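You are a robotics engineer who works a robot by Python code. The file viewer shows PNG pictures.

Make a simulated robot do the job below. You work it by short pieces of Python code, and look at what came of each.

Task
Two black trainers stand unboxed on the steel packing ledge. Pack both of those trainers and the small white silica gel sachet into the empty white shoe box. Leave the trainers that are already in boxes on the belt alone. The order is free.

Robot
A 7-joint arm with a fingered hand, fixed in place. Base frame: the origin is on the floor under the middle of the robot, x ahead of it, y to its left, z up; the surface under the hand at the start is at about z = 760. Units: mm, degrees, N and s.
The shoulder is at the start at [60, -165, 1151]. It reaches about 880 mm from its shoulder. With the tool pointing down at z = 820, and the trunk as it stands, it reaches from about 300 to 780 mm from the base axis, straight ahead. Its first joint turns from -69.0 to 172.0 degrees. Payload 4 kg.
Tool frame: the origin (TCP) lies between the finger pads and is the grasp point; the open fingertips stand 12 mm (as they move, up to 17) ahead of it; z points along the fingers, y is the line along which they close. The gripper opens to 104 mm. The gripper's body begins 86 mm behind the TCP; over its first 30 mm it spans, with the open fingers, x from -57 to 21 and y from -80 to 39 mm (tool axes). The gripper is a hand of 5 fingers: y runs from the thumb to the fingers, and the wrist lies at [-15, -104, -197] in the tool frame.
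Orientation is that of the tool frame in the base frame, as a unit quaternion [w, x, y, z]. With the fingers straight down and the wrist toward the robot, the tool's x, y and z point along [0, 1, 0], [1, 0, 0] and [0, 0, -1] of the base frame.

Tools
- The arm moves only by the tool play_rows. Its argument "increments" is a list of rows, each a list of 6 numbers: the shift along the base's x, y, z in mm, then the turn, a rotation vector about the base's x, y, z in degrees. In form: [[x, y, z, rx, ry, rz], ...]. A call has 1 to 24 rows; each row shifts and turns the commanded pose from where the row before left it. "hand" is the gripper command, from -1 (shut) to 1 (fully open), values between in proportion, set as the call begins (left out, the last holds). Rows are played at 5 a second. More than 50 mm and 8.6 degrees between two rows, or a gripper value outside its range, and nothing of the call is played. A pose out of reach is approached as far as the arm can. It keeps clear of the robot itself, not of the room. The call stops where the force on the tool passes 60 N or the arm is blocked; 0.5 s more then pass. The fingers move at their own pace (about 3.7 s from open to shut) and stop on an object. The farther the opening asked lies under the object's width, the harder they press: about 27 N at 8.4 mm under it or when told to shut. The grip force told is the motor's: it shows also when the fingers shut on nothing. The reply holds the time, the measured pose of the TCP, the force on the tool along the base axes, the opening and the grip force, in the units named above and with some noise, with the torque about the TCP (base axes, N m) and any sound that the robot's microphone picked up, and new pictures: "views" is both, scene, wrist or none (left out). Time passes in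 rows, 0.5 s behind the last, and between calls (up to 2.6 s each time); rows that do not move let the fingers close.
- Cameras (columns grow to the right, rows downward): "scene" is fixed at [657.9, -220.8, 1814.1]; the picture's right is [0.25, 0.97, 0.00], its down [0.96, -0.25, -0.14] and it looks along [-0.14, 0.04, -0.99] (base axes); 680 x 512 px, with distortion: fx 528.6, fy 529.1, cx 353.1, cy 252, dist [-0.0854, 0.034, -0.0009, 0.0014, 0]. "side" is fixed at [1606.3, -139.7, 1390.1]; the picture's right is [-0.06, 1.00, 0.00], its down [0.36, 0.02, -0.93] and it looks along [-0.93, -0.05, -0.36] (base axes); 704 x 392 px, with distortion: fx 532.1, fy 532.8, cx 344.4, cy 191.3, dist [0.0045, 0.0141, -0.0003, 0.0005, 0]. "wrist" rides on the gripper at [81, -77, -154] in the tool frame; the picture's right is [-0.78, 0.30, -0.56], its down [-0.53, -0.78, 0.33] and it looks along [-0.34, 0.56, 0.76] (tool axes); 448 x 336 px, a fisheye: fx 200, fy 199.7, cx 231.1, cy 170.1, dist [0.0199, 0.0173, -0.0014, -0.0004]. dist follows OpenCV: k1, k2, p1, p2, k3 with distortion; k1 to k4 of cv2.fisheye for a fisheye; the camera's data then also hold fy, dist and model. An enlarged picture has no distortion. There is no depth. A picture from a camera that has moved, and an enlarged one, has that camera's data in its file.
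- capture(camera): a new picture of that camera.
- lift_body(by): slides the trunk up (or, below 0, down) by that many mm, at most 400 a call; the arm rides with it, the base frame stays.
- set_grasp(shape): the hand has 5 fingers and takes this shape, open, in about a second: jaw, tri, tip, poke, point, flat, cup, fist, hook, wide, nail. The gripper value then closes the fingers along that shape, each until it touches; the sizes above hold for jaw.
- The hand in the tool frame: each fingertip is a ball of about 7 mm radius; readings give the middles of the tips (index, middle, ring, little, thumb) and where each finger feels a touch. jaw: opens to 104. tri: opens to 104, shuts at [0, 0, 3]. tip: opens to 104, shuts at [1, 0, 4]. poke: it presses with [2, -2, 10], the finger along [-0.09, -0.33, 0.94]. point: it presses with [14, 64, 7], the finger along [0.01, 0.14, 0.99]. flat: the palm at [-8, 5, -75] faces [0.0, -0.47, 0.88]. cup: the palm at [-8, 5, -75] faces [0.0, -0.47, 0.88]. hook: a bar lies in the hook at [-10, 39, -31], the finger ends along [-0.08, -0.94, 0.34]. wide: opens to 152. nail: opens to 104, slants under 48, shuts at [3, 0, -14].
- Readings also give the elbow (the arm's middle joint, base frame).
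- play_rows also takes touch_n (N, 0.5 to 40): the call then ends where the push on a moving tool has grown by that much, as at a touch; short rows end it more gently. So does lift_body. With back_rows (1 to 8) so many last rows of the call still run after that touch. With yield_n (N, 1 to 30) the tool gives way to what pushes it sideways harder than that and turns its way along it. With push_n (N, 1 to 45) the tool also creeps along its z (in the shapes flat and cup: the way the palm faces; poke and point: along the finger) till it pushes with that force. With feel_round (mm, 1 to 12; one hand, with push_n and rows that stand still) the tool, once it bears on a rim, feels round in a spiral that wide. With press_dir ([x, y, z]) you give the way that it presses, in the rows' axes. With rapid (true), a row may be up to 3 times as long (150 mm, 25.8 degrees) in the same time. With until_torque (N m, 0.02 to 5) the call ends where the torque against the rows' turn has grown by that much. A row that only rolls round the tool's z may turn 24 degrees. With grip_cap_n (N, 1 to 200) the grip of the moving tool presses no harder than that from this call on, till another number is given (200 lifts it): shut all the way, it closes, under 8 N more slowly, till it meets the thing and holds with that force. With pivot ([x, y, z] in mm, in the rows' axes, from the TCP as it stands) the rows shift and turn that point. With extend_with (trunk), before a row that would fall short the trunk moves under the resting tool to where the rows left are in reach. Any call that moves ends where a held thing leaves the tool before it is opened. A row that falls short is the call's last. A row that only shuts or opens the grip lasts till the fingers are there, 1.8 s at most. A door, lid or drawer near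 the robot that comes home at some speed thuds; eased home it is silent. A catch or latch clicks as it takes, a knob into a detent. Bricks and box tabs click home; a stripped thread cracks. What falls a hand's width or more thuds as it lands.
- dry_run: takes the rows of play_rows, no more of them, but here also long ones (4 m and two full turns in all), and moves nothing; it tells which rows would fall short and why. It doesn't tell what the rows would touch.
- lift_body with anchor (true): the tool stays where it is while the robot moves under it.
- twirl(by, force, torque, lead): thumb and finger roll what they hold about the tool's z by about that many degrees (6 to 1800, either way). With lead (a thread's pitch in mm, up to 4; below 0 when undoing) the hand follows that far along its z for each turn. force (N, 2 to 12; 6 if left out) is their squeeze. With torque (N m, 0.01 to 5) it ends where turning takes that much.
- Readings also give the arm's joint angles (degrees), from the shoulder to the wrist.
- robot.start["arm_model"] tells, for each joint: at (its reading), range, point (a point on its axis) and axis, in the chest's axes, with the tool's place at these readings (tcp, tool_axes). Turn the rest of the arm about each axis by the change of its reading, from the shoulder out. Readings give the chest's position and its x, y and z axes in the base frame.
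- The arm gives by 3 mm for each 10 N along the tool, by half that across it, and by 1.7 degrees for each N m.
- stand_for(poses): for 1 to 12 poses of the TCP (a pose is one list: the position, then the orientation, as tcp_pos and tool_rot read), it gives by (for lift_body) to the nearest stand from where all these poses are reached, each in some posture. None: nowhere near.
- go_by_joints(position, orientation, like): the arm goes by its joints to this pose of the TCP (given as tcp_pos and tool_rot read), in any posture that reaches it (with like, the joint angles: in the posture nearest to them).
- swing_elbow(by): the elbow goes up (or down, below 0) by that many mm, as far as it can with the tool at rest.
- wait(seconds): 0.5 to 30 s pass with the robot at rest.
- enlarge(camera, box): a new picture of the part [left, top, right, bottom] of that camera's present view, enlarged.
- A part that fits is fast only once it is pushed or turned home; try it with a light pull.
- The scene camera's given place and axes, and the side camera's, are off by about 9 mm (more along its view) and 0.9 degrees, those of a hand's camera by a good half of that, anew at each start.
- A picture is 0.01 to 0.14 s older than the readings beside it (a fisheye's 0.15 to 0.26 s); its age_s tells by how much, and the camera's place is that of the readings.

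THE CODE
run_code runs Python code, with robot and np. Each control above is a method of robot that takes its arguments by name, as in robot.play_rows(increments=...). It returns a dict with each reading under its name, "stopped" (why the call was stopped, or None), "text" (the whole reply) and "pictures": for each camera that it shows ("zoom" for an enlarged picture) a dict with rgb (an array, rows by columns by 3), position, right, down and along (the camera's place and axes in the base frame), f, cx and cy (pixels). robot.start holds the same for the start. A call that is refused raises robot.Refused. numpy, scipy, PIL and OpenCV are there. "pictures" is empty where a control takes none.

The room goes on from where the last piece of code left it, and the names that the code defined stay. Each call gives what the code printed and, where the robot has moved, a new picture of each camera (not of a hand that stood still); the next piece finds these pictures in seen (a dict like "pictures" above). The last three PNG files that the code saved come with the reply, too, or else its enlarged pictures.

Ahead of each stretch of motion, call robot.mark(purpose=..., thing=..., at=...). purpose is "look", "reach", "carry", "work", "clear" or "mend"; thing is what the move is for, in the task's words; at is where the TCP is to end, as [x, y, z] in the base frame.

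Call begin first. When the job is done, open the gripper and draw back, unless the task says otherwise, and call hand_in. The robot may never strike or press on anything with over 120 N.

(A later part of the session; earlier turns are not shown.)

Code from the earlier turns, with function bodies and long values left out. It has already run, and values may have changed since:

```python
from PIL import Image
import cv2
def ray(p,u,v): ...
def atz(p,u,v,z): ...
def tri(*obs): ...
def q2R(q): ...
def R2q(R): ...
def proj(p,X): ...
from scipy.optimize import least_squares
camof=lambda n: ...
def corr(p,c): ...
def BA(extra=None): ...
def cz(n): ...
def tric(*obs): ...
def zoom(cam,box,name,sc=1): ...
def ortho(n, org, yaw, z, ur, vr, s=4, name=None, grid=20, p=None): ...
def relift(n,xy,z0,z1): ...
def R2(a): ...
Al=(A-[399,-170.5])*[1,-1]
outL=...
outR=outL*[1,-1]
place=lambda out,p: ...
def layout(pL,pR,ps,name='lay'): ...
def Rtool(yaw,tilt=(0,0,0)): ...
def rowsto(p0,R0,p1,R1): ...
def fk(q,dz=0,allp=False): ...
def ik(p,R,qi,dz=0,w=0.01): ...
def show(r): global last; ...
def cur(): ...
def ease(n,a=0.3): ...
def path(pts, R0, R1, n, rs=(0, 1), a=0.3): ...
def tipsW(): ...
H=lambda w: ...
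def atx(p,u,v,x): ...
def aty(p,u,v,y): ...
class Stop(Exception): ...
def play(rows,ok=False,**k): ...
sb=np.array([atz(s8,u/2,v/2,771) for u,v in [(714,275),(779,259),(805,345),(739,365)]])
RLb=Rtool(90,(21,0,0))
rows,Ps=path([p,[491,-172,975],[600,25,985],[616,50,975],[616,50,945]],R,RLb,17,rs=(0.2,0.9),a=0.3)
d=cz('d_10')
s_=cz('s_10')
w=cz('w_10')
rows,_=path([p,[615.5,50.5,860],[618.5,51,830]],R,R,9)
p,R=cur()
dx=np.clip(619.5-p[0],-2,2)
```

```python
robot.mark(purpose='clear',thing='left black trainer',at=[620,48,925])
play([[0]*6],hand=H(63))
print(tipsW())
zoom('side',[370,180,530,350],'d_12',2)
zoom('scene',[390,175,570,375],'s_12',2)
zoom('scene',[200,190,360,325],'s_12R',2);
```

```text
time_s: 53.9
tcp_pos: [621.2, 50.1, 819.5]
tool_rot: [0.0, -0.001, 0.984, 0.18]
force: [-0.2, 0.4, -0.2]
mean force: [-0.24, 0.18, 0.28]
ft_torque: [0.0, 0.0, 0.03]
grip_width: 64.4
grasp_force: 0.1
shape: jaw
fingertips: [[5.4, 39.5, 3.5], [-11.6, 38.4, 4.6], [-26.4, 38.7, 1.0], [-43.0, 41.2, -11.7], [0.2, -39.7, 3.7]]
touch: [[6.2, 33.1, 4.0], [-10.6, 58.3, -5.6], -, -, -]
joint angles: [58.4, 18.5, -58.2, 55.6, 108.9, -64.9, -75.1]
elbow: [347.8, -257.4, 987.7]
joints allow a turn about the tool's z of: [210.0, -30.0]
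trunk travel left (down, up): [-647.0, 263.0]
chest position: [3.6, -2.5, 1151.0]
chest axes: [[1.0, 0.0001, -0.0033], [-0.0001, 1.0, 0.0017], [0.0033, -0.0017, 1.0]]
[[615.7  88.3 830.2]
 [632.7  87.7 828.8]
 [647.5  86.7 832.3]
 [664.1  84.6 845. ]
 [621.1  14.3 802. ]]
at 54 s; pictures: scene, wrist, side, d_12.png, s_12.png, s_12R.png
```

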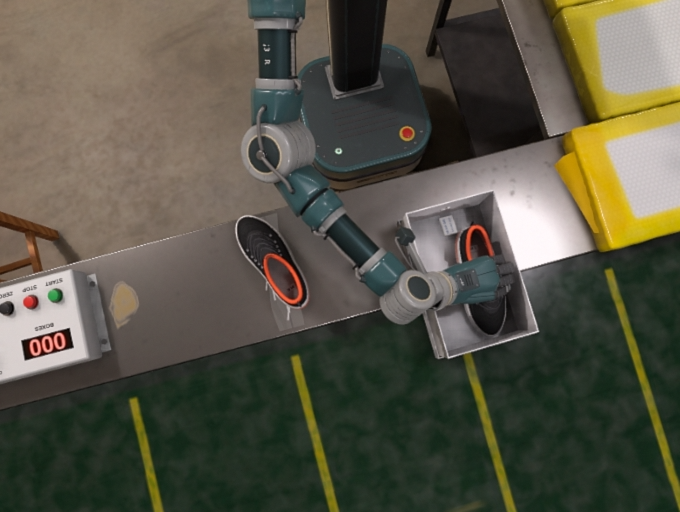

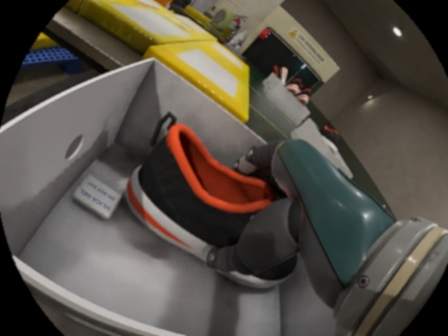

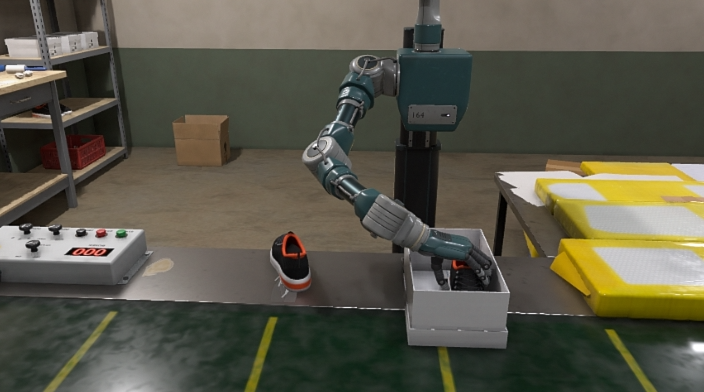

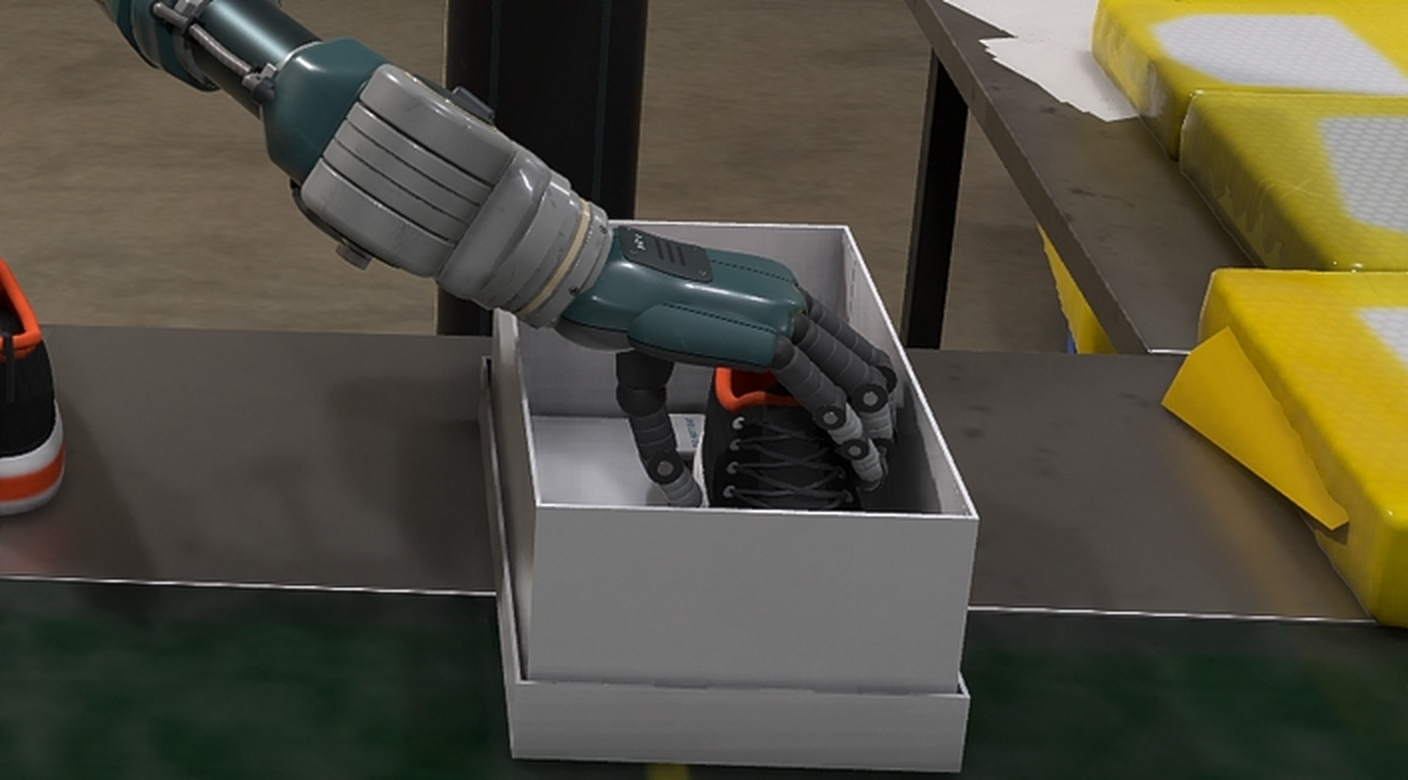

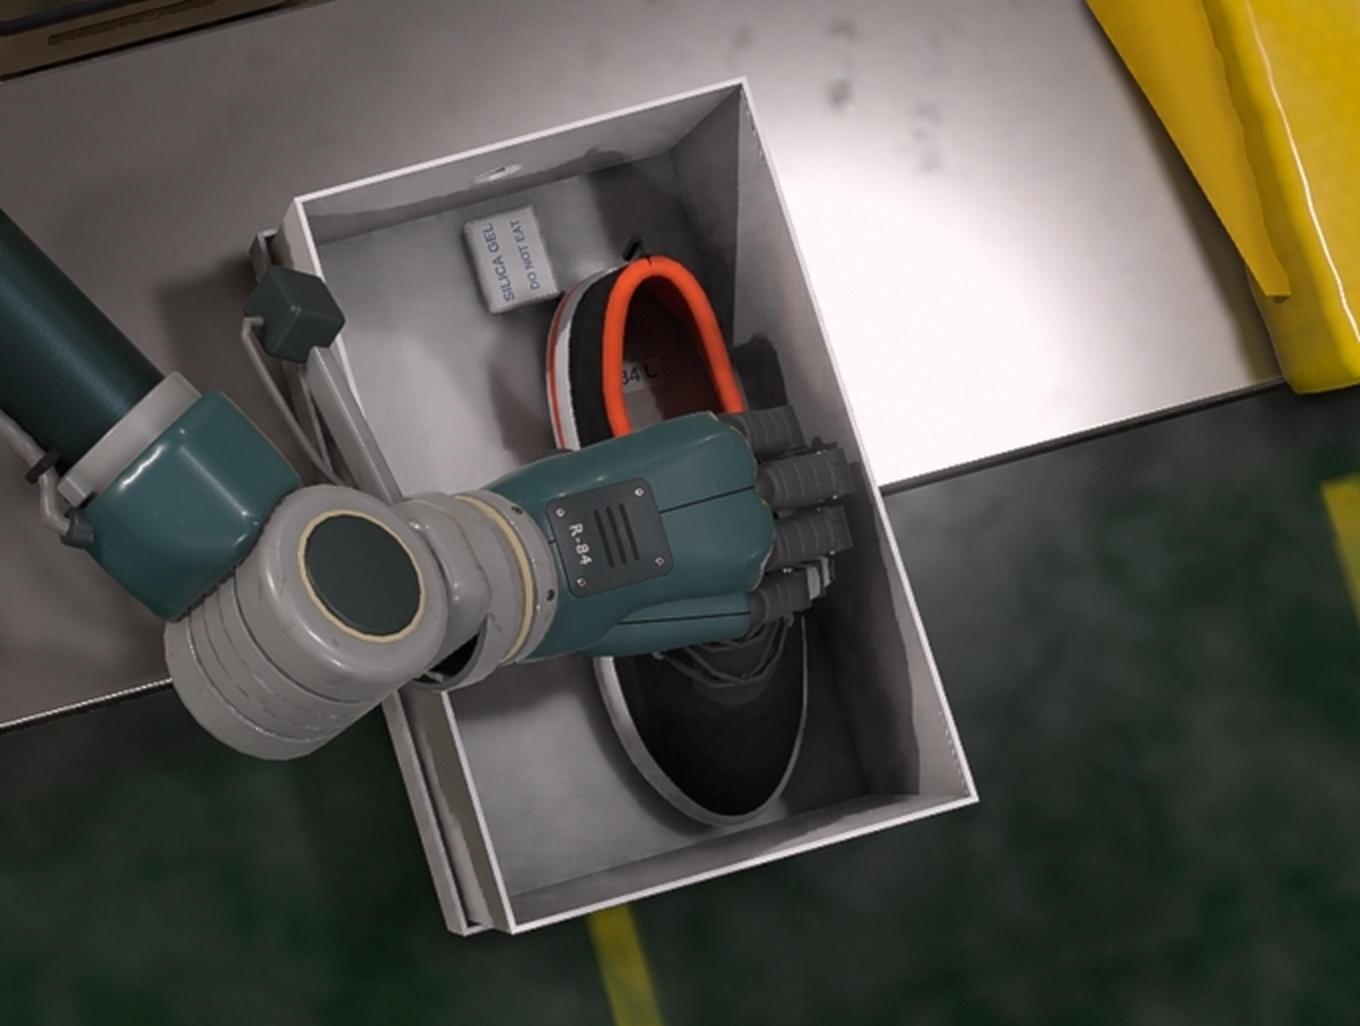

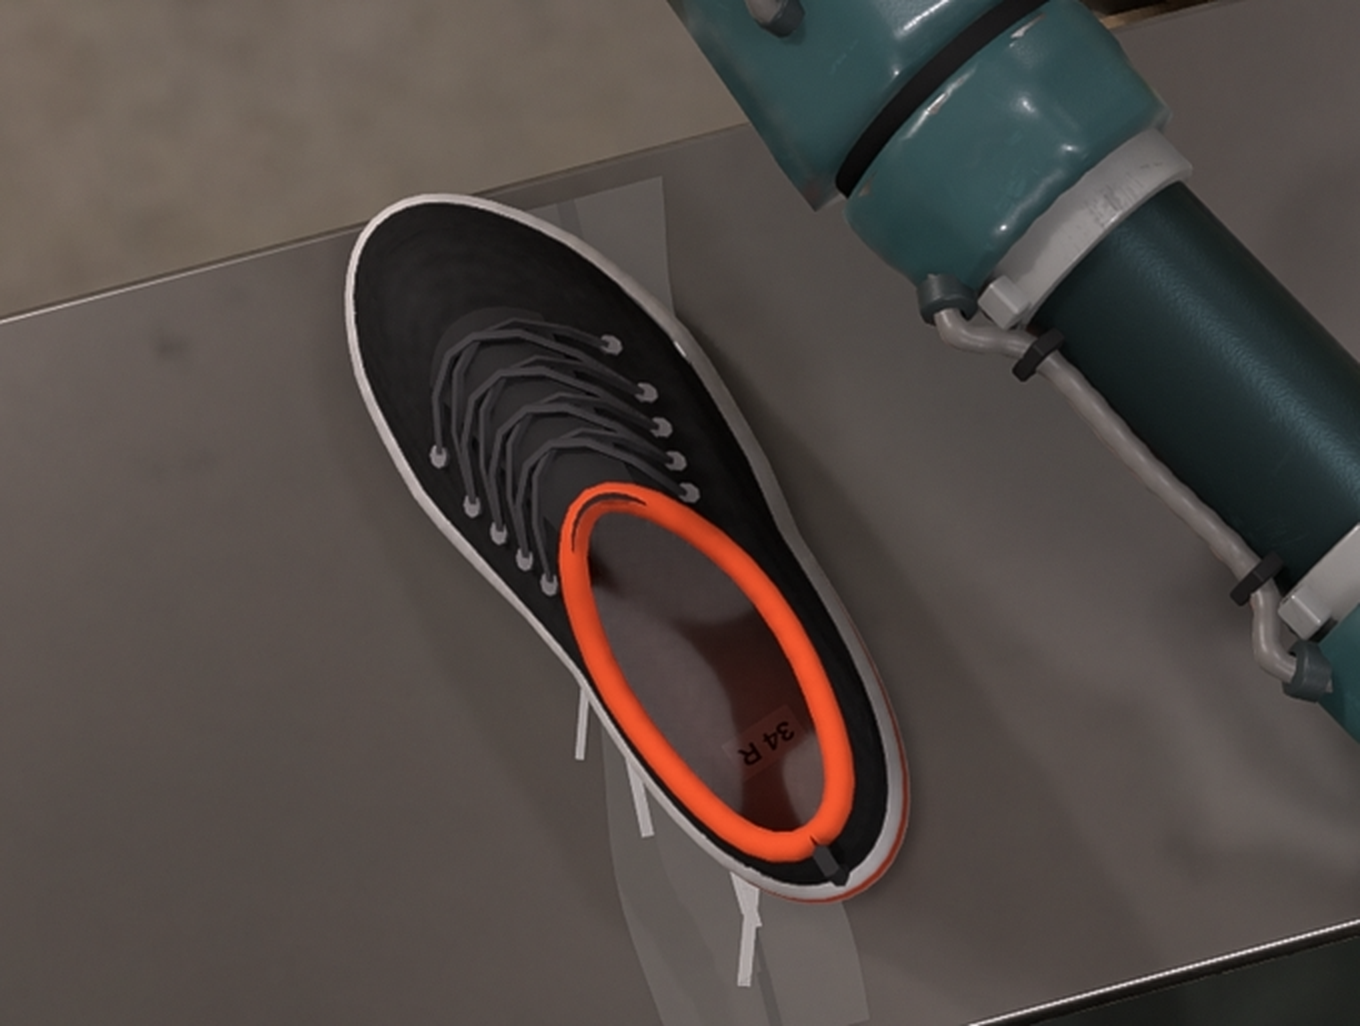

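```python
sR=cz('s_12R')
B=np.array([atz(sR,u/2,v/2,z)[:2] for (u,v),z in [((611,344),817.5),((438,456),817.5),((689,492),838.5),((549,585),838.5)]])
Bt=atz(sR,826/2,860/2,860)[:2]
Am=np.r_[Al[:4],[[2.8,-0.3]]];Bm=np.r_[B,[Bt]]
o=least_squares(lambda x:(Am@R2(x[2]).T+x[:2]-Bm).ravel(),[600,-300,198]);print('R pose',o.x,o.fun);poseR=o.x
gR=place(np.array([[74,0.]]),poseR)[0];print(gR)
RR=Rtool(poseR[2]-90)
p,R=cur()
rows,Ps=path([p,p+[0,-.5,40],p+[0,-3,95],[616,35,955],[gR[0],gR[1],955],[gR[0],gR[1],895]],R,RR,22,rs=(0.2,0.95),a=0.33)
print(Ps)
d=robot.dry_run(increments=rows+[[0,0,-70,0,0,0]]);print(d['text'])
assert d['text'].startswith('every')
robot.mark(purpose='reach',thing='right black trainer',at=[gR[0],gR[1],830])
play(rows)
zoom('side',[380,210,540,360],'d_13',2)
zoom('scene',[390,175,570,375],'s_13',2)
zoom('wrist',[100,90,330,320],'w_13',2);
```

```text
R pose [ 595.3 -297.3  198.8] [ 0.  -0.2 -0.1  0.1 -0.1 -0.3 -0.6  0.   0.8  0.3]
[ 525.2 -321.2]
[[ 621.2   50.1  819.5]
 [ 621.2   50.1  822.8]
 [ 621.2   49.9  832.7]
 [ 621.2   49.6  848.7]
 [ 621.2   49.   869.9]
 [ 621.1   47.8  895.5]
 [ 619.8   43.8  923.9]
 [ 614.2   25.5  944.1]
 [ 606.4   -3.9  949.5]
 [ 598.6  -33.8  952.2]
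 [ 590.9  -63.7  953.7]
 [ 583.2  -93.7  954.5]
 [ 575.6 -123.7  954.9]
 [ 567.9 -153.7  954.9]
 [ 560.3 -183.7  954.1]
 [ 552.6 -213.6  952. ]
 [ 545.2 -243.   948.2]
 [ 538.2 -270.2  942. ]
 [ 532.3 -293.4  933.1]
 [ 528.  -310.3  921. ]
 [ 525.8 -318.9  907.9]
 [ 525.3 -321.   898.3]
 [ 525.2 -321.2  895. ]]
every row is in reach
fingertips at the last pose, as now bent (base frame): [[505.0, -286.0, 820.0], [521.0, -281.0, 820.0], [537.0, -276.0, 823.0], [551.0, -268.0, 836.0], [537.0, -359.0, 821.0]]
time_s: 58.8
tcp_pos: [524.7, -320.5, 894.3]
tool_rot: [0.002, -0.164, 0.986, 0.002]
force: [0.0, 0.8, -1.2]
ft_torque: [0.01, 0.02, 0.01]
grip_width: 64.3
grasp_force: 0.0
shape: jaw
fingertips: [[6.2, 37.8, 3.6], [-11.6, 38.4, 4.6], [-26.4, 38.7, 1.0], [-43.0, 41.2, -11.7], [0.2, -39.7, 3.7]]
joint angles: [64.1, 55.6, -56.5, 68.5, 109.3, -100.6, -95.9]
elbow: [250.8, -435.5, 1070.9]
joints allow a turn about the tool's z of: [250.0, -80.0]
trunk travel left (down, up): [-647.0, 263.0]
chest position: [3.1, -4.7, 1151.5]
chest axes: [[1.0, 0.0, -0.0025], [0.0, 1.0, 0.0037], [0.0025, -0.0037, 1.0]]
at 59 s; pictures: scene, wrist, side, d_13.png, s_13.png, w_13.png
```

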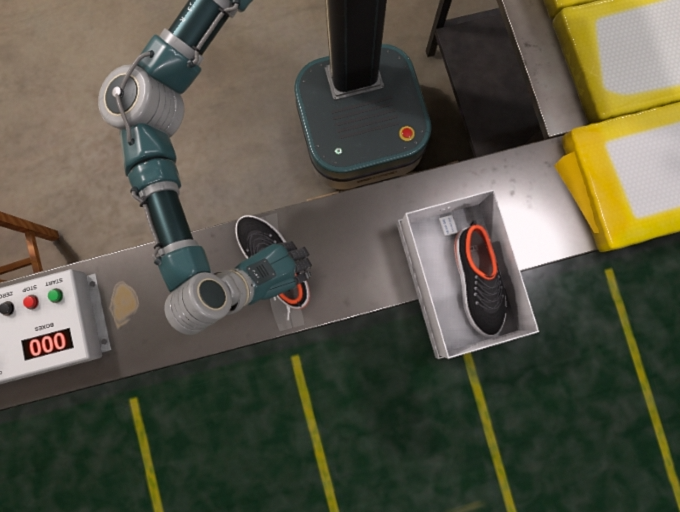

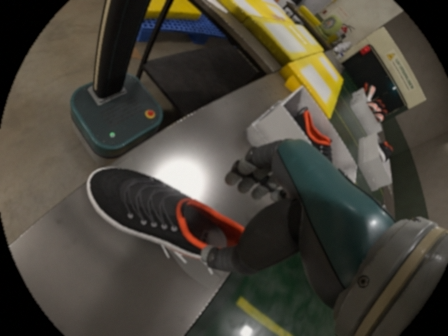

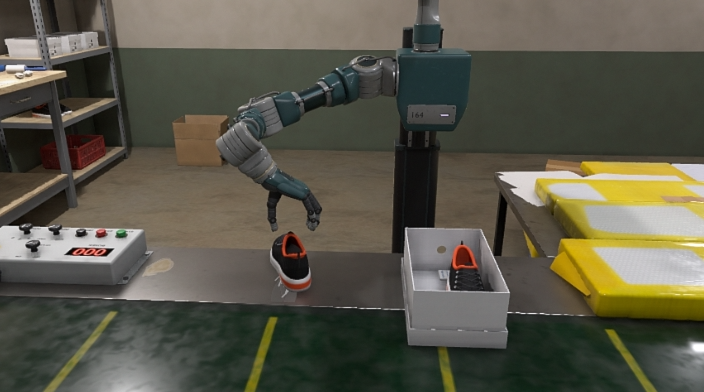

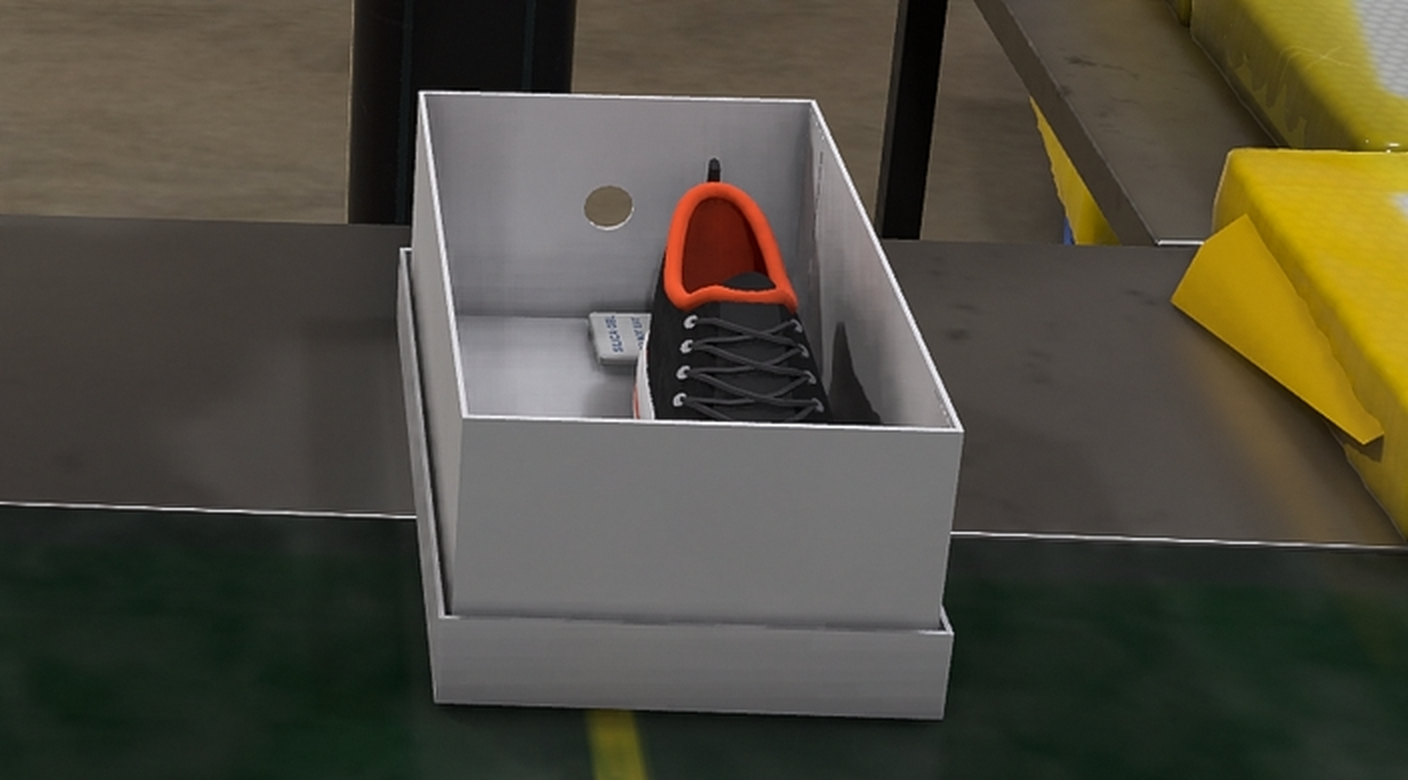

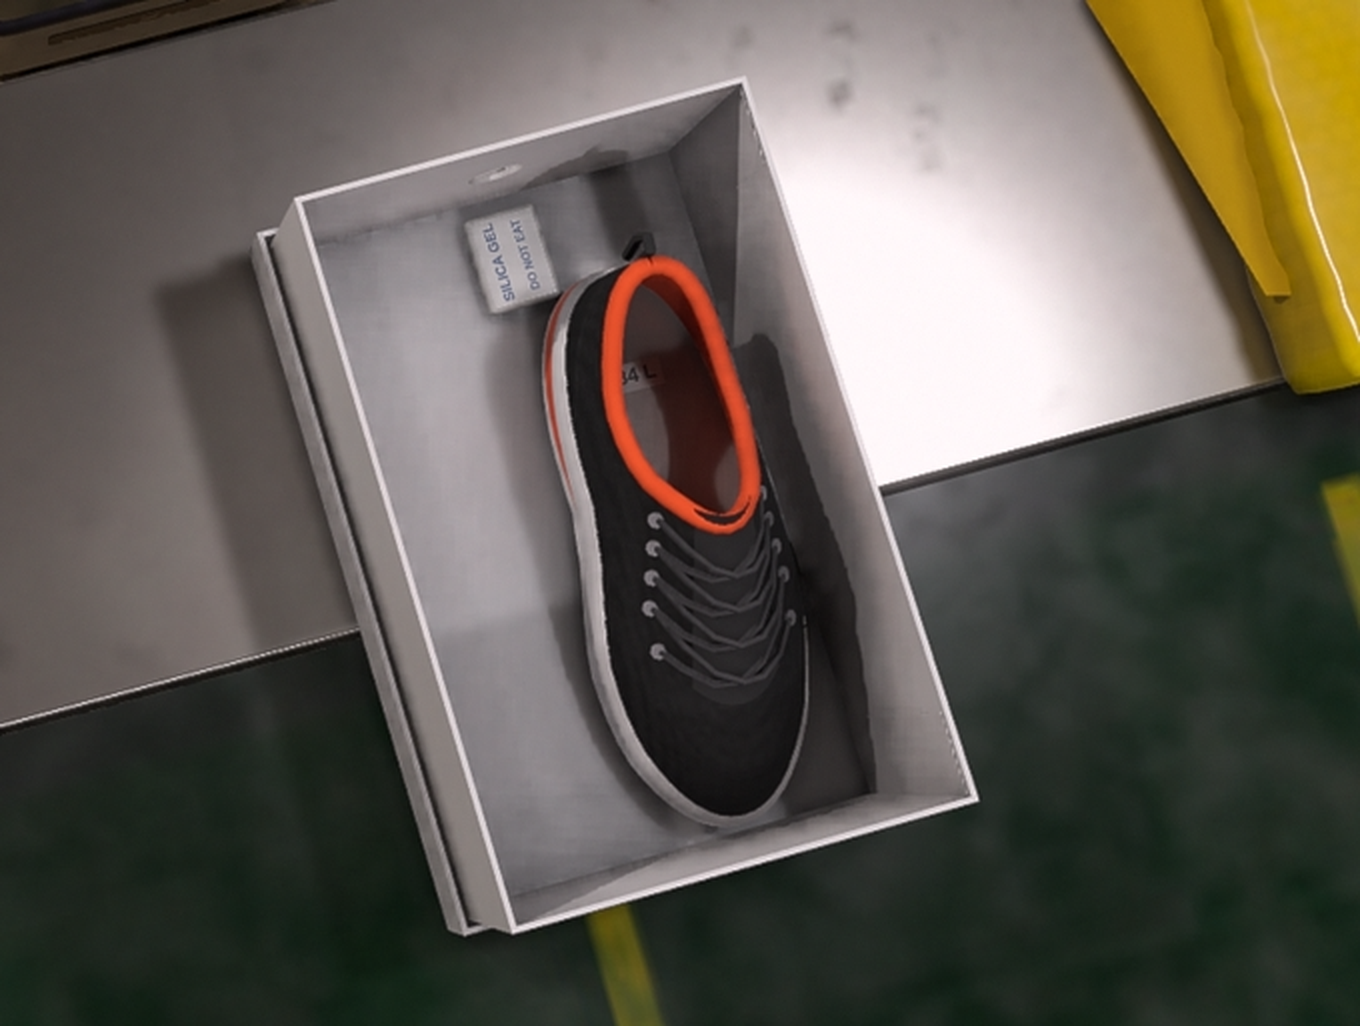

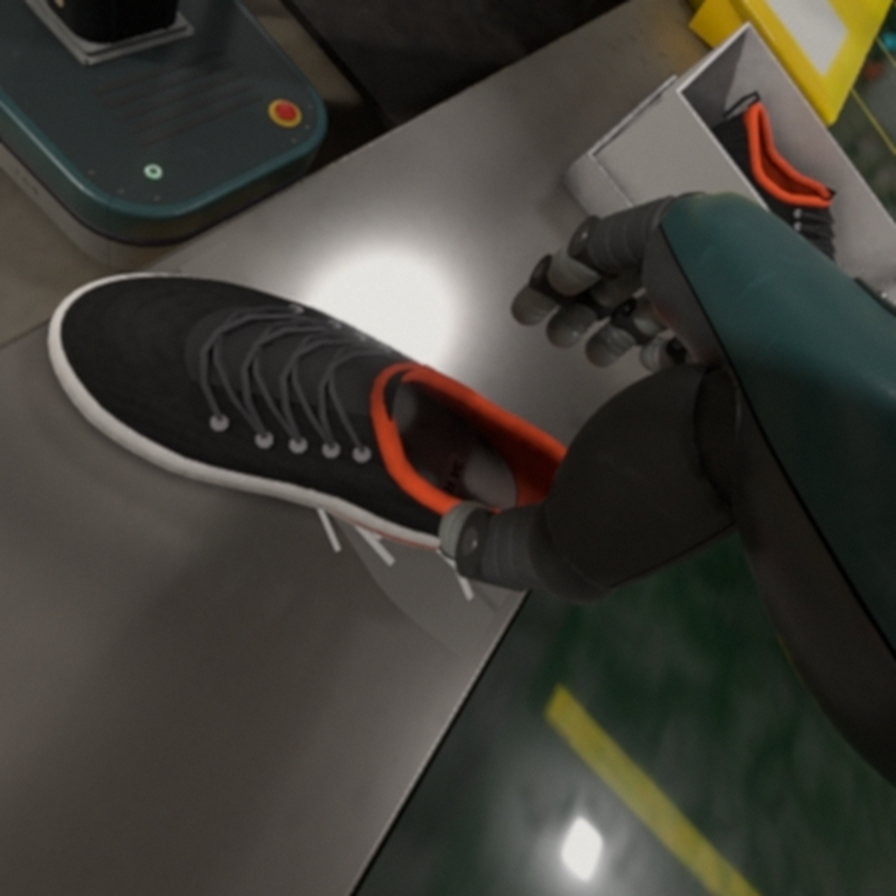

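```python
s_=cz('s_13')
print(tric(('s_13',656/2,520/2),('d_13',691/2,322/2)),tric(('s_13',650/2,608/2),('d_13',680/2,400/2)),tric(('s_13',785/2,573/2),('d_13',820/2,407/2)),tric(('s_13',644/2,238/2),('d_13',714/2,161/2)))
B=np.array([atz(s_,u/2,v/2,z+5.5)[:2] for (u,v),z in [((791,617),817.5),((657,652),817.5),((764,492),838.5),((656,520),838.5),((644,238),860)]])
Am=np.r_[Al[:4]*[1,-1],[[2.8,0.3]]]
o=least_squares(lambda x:(Am@R2(x[2]).T+x[:2]-B).ravel(),[528,54,0]);print('L pose',o.x,o.fun);pLb=o.x
box=np.array([atz(s_,u/2,v/2,875.6)[:2] for u,v in [(302,203),(741,84),(971,796),(516,927)]]);print('inner',box)
# ridge profile of the shoe from the wrist picture
w=cz('w_13');ax=np.r_[R2(poseR[2])@[1,0],0];nn=np.r_[R2(poseR[2])@[0,1],0];o0=np.r_[poseR[:2],0]
for a,b in [((222,322),(480,331)),((268,340),(513,374)),((305,352),(535,408)),((342,360),(557,447)),((196,325),(470,313))]:
    Xp,e=tric(('w_13',a[0]/2,a[1]/2),('s_12R',b[0]/2,b[1]/2));print('ridge',round((Xp-o0)@ax),round((Xp-o0)@nn),round(Xp[2]),e)
print('eyelets',atz(w,219/2,422/2,817.5),atz(w,361/2,454/2,838.5),place(Al[[1,3]],poseR))
def layout(pR,name='lay'):
    im=ortho('s_13',(0,0),0,790,(465,775),(-90,125))
    for pl in [place(outL,pLb),place(outR,pR),sb[:,:2],box]:
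        cv2.polylines(im,[np.c_[(pl[:,0]-465)*4,(125-pl[:,1])*4].astype(np.int32)],True,(255,0,0),2)
    Image.fromarray(im).save(name+'.png')
layout((744,-21,180))
p,R=cur()
for x,t in [(670,0),(670,-6),(660,-10)]:
    print(x,t,robot.dry_run(increments=[rowsto(p,R,[x,-15,960],Rtool(90,(t,0,0))),[0,0,-130,0,0,0]])['text'].split('\n')[0], ik(np.array([x,-15,830]),Rtool(90,(t,0,0)),np.array([66,15,-65,50,95,-70,-65.]))[0])
```

```text
(array([628.3,  32.3, 845.5]), array([0.6, 0.6])) (array([658.7,  25.1, 828.4]), array([0.6, 0.6])) (array([659.2,  78. , 827.3]), array([0.5, 0.5])) (array([528.9,  53.5, 867. ]), array([0.4, 0.4]))
L pose [526.7  53.8  -0.1] [-0.3  0.2  0.1  0.7 -0.4 -1.  -0.1 -0.4  0.8  0.6]
inner [[485.8 -65.5]
 [484.3 101.6]
 [751.1 104. ]
 [753.  -63.5]]
ridge 166 2 833 [0.5 0.5]
ridge 150 1 838 [1.2 1.2]
ridge 137 1 847 [1.5 1.5]
ridge 125 0 855 [0.4 0.4]
ridge 174 2 819 [1.4 1.4]
eyelets [ 466.3 -372.5  817.5] [ 508.6 -350.1  838.5] [[ 463.8 -372. ]
 [ 505.9 -349.8]]
670 0 every row is in reach [ 70.9  12.1 -63.7  37.1  96.9 -75.6 -74.2]
670 -6 every row is in reach [ 72.7  10.6 -66.9  37.1  93.3 -76.2 -70.7]
660 -10 every row is in reach [ 72.5  11.9 -68.7  42.6  90.1 -76.7 -65.4]
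at 59 s; pictures: scene, wrist, side, lay.png
```

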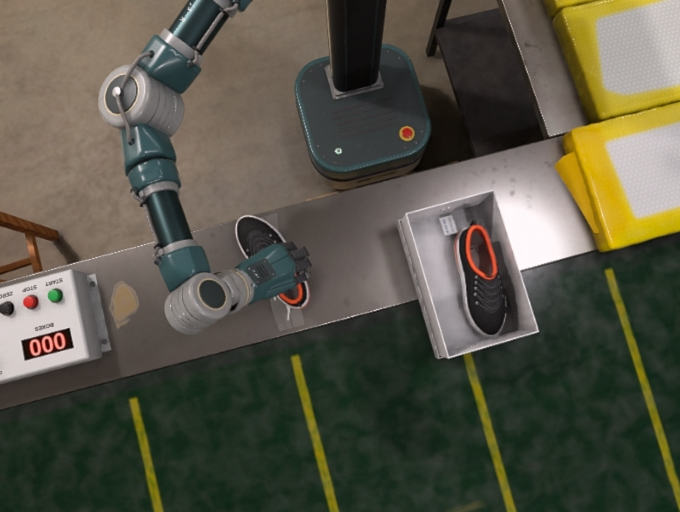

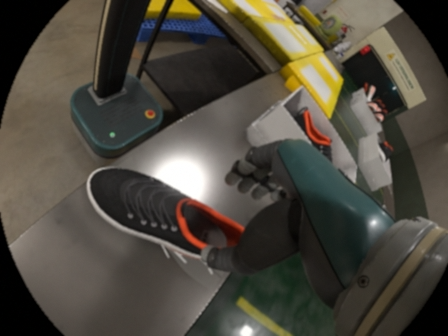

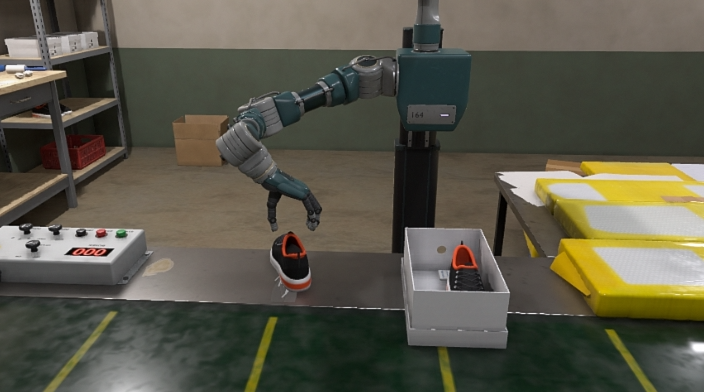

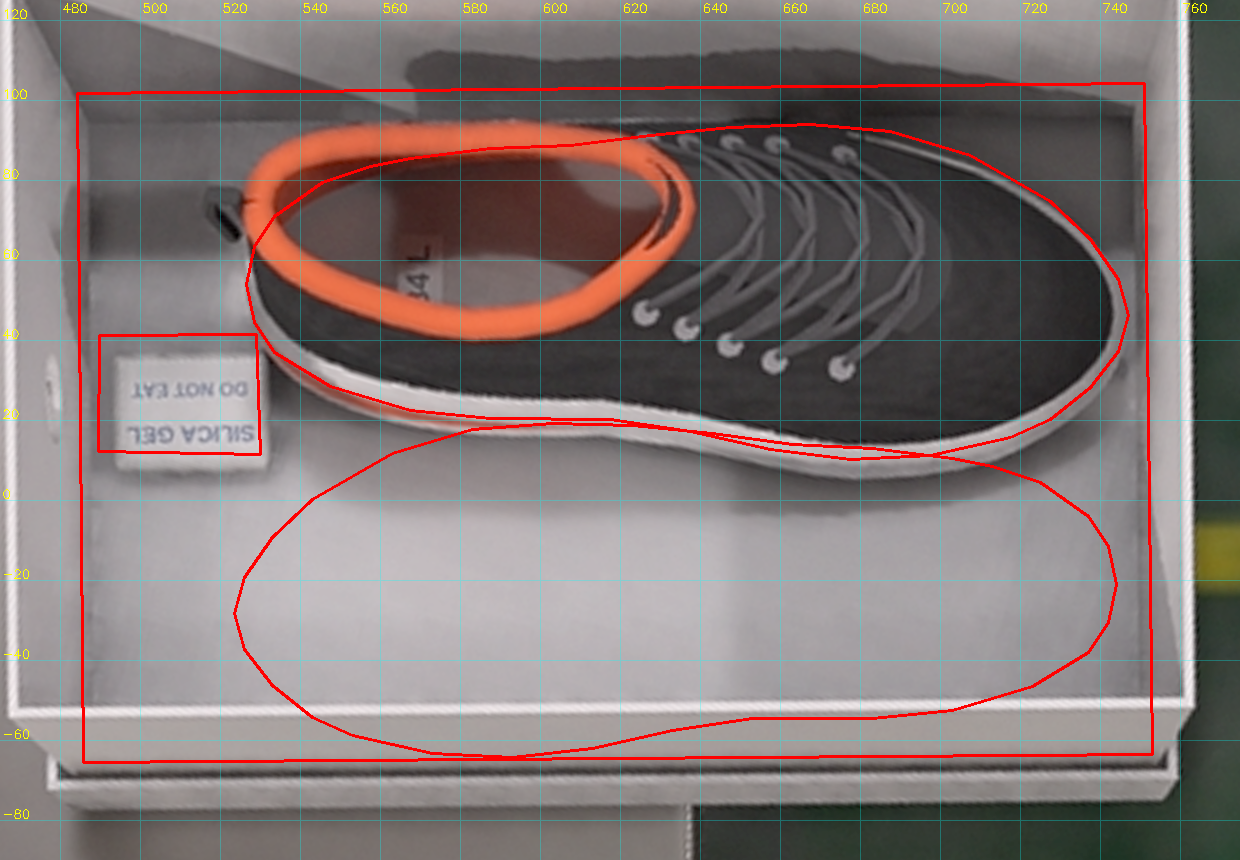

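```python
gR=place(np.array([[73,0.]]),poseR)[0]+[1,0]
p,R=cur()
rows,_=path([p,[gR[0],gR[1],830.5]],R,RR,6)
play(rows)
play([[0]*6],hand=-1,grip_cap_n=14)
print(tipsW())
pg,Rg=cur()
zoom('wrist',[60,100,300,330],'w_14',2);
assert last['grasp_force']>10 and last['grip_width']>20
robot.mark(purpose='carry',thing='right black trainer',at=[672,-15,836])
play([[0,0,4,0,0,0],[0,0,8,0,0,0],[0,0,10,0,0,0],[0,0,8,0,0,0]])
zoom('wrist',[60,100,300,330],'w_15',2);
zoom('side',[230,170,350,305],'d_15',2);
```

```text
time_s: 60.3
tcp_pos: [525.0, -320.6, 830.7]
tool_rot: [0.0, -0.164, 0.986, -0.001]
force: [-0.5, 0.8, 0.5]
ft_torque: [-0.06, 0.02, 0.0]
grip_width: 64.3
grasp_force: 0.0
shape: jaw
fingertips: [[6.2, 37.8, 3.6], [-11.6, 38.4, 4.6], [-26.4, 38.7, 1.0], [-43.0, 41.2, -11.7], [0.2, -39.7, 3.7]]
joint angles: [58.7, 53.1, -57.2, 64.4, 106.5, -96.1, -101.3]
elbow: [251.0, -425.6, 1046.5]
joints allow a turn about the tool's z of: [250.0, -80.0]
trunk travel left (down, up): [-647.0, 263.0]
chest position: [3.3, -4.6, 1151.4]
chest axes: [[1.0, 0.0, -0.0027], [0.0, 1.0, 0.0036], [0.0027, -0.0036, 1.0]]
time_s: 61.8
tcp_pos: [524.8, -323.0, 831.5]
tool_rot: [0.0, -0.164, 0.986, -0.001]
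force: [-0.9, 0.7, -0.1]
mean force: [0.09, 0.07, 0.03]
ft_torque: [-0.01, 0.0, 0.03]
grip_width: 42.7
grasp_force: 14.4
shape: jaw
fingertips: [[6.4, 28.6, 3.6], [-11.7, 26.5, 4.1], [-27.5, 24.0, 0.3], [-43.0, 25.0, -12.5], [0.0, -29.5, 3.5]]
touch: [[6.4, 24.6, 6.1], [-10.1, 22.0, 5.2], [-27.5, 19.4, 0.7], -, [1.5, -25.7, 3.0]]
joint angles: [58.7, 53.1, -57.2, 64.4, 106.5, -96.1, -101.3]
elbow: [250.6, -424.9, 1046.4]
joints allow a turn about the tool's z of: [250.0, -80.0]
trunk travel left (down, up): [-647.0, 263.0]
chest position: [3.3, -4.8, 1151.4]
chest axes: [[1.0, -0.0001, -0.0027], [0.0001, 1.0, 0.0037], [0.0027, -0.0037, 1.0]]
[[ 509.5 -298.   827.8]
 [ 527.3 -294.1  827.3]
 [ 543.1 -291.4  831.1]
 [ 557.4 -285.4  843.9]
 [ 534.4 -350.9  828.1]]
time_s: 62.9
tcp_pos: [526.0, -321.6, 860.4]
tool_rot: [-0.001, -0.163, 0.987, -0.002]
force: [0.7, -0.3, -1.1]
ft_torque: [0.02, -0.05, 0.01]
grip_width: 34.1
grasp_force: 13.9
shape: jaw
fingertips: [[5.9, 23.9, 3.1], [-11.5, 23.4, 4.1], [-28.2, 21.6, -1.5], [-42.1, 20.6, -11.8], [-0.5, -25.2, 3.5]]
touch: [[5.3, 19.0, 6.1], [-10.1, 18.1, 4.9], [-26.9, 15.9, 0.3], -, [-0.9, -21.1, 2.8]]
joint angles: [61.8, 54.6, -58.0, 66.4, 108.2, -97.8, -98.8]
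elbow: [251.3, -433.1, 1058.9]
joints allow a turn about the tool's z of: [250.0, -80.0]
trunk travel left (down, up): [-647.0, 263.0]
chest position: [3.3, -4.7, 1151.5]
chest axes: [[1.0, 0.0, -0.0027], [0.0, 1.0, 0.0036], [0.0027, -0.0036, 1.0]]
at 63 s; pictures: scene, wrist, side, w_14.png, w_15.png, d_15.png
```

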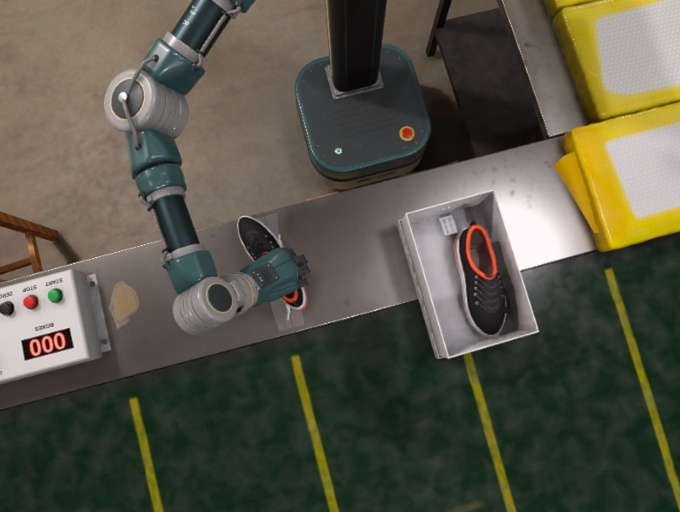

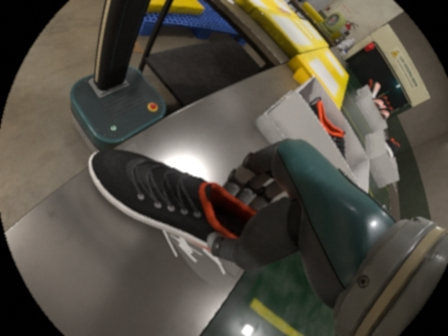

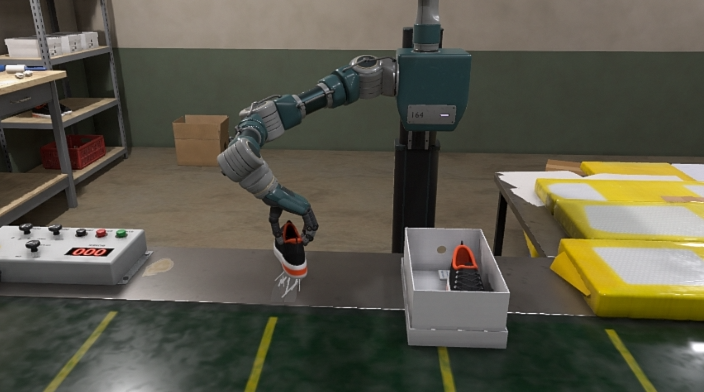

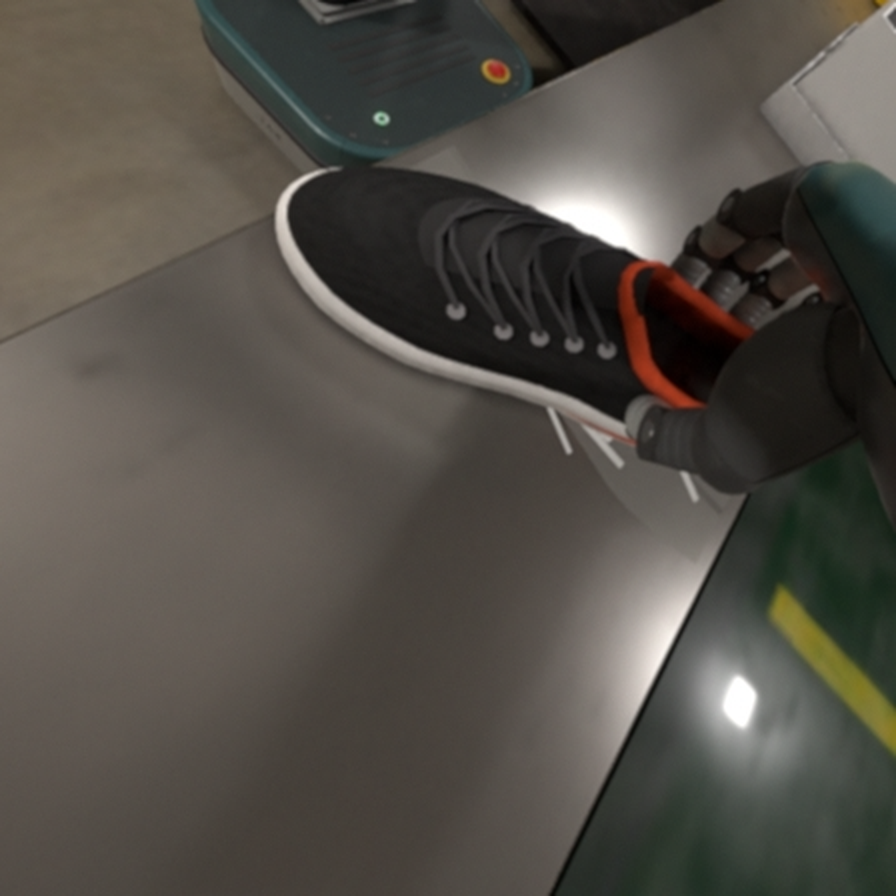

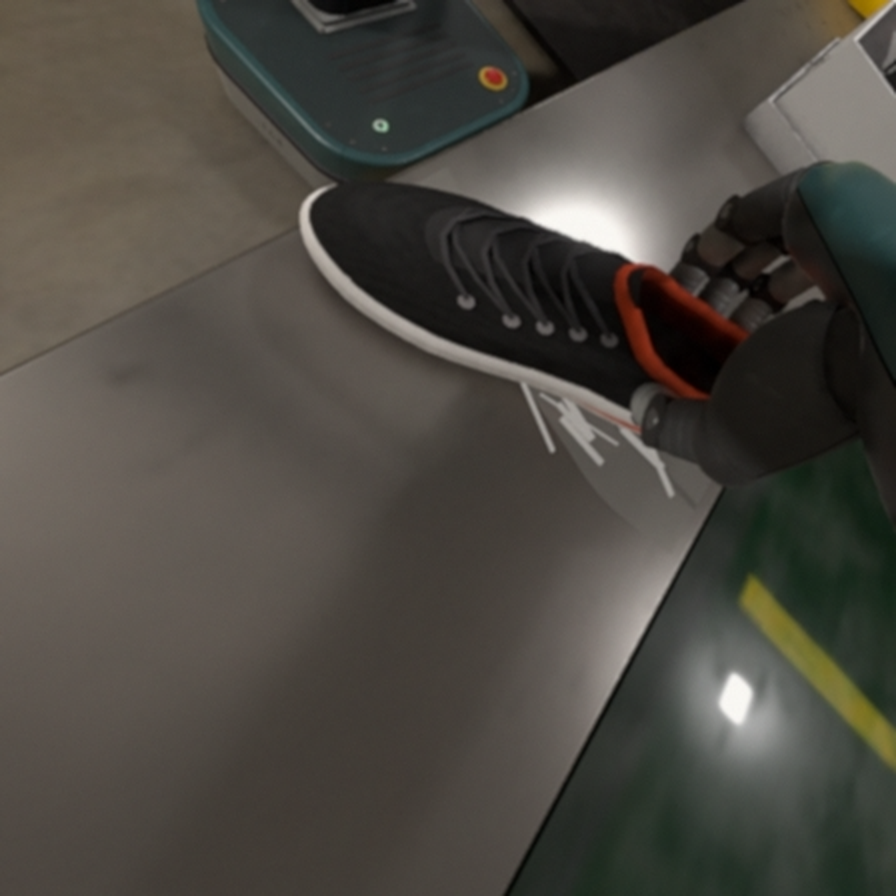

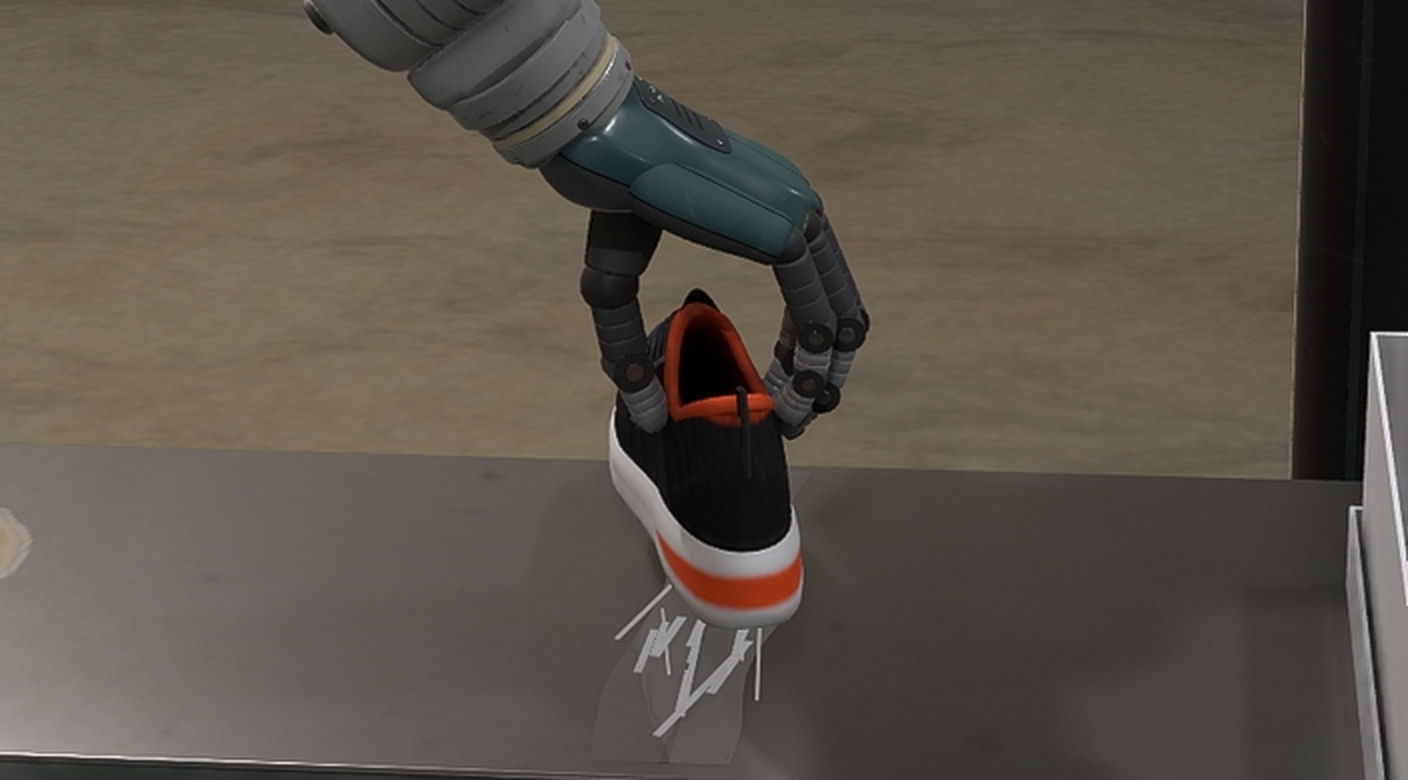

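```python
p,R=cur()
RRb=Rtool(90,(-3,2,0))
rows,Ps=path([p,[528,-318,995],[655,-40,1005],[668,-15.5,998],[668,-15.5,968]],R,RRb,18,rs=(0.15,0.85),a=0.3)
print(Ps)
d=robot.dry_run(increments=rows+[[4,0,-133,0,0,0]]);print(d['text'])
assert d['text'].startswith('every')
play(rows)
zoom('side',[370,140,530,310],'d_16',2)
zoom('scene',[370,175,570,385],'s_16',2)
zoom('wrist',[60,100,300,330],'w_16',2);
```

```text
[[ 526.  -321.6  860.4]
 [ 526.1 -321.4  865. ]
 [ 526.6 -320.5  878.2]
 [ 528.1 -317.3  898.8]
 [ 531.7 -309.6  924.1]
 [ 538.3 -295.2  949.9]
 [ 547.9 -274.3  971.1]
 [ 559.4 -249.1  985.8]
 [ 572.  -221.7  994.7]
 [ 584.9 -193.4  999.1]
 [ 597.9 -164.9 1000.5]
 [ 611.  -136.3 1001.4]
 [ 624.1 -107.8 1002.2]
 [ 637.3  -79.2 1002.8]
 [ 650.   -51.7 1002.9]
 [ 661.6  -27.6 1001.5]
 [ 667.2  -17.   985.7]
 [ 668.   -15.6  972.6]
 [ 668.   -15.5  968. ]]
every row is in reach
fingertips at the last pose, as now bent (base frame): [[666.0, 8.0, 830.0], [683.0, 7.0, 829.0], [700.0, 7.0, 834.0], [714.0, 6.0, 844.0], [673.0, -41.0, 833.0]]
time_s: 67.6
tcp_pos: [667.5, -17.3, 968.9]
tool_rot: [-0.016, 0.001, 1.0, -0.026]
force: [-0.6, 0.2, -2.4]
ft_torque: [0.01, -0.04, 0.0]
grip_width: 29.9
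grasp_force: 14.4
shape: jaw
fingertips: [[5.8, 21.2, 3.9], [-11.3, 19.9, 4.9], [-27.3, 18.5, 0.6], [-42.1, 18.4, -12.8], [-0.3, -21.7, 3.6]]
touch: [[5.6, 15.8, 4.9], [-9.6, 15.3, 4.1], [-25.7, 12.6, 1.2], -, [0.4, -17.9, 3.0]]
joint angles: [82.3, 13.7, -62.6, 43.7, 96.9, -87.3, -61.3]
elbow: [392.6, -228.6, 1116.6]
joints allow a turn about the tool's z of: [180.0, -10.0]
trunk travel left (down, up): [-647.0, 263.0]
chest position: [4.4, -1.9, 1150.8]
chest axes: [[1.0, 0.0, -0.0038], [0.0, 1.0, 0.0018], [0.0038, -0.0018, 1.0]]
at 68 s; pictures: scene, wrist, side, d_16.png, s_16.png, w_16.png
```

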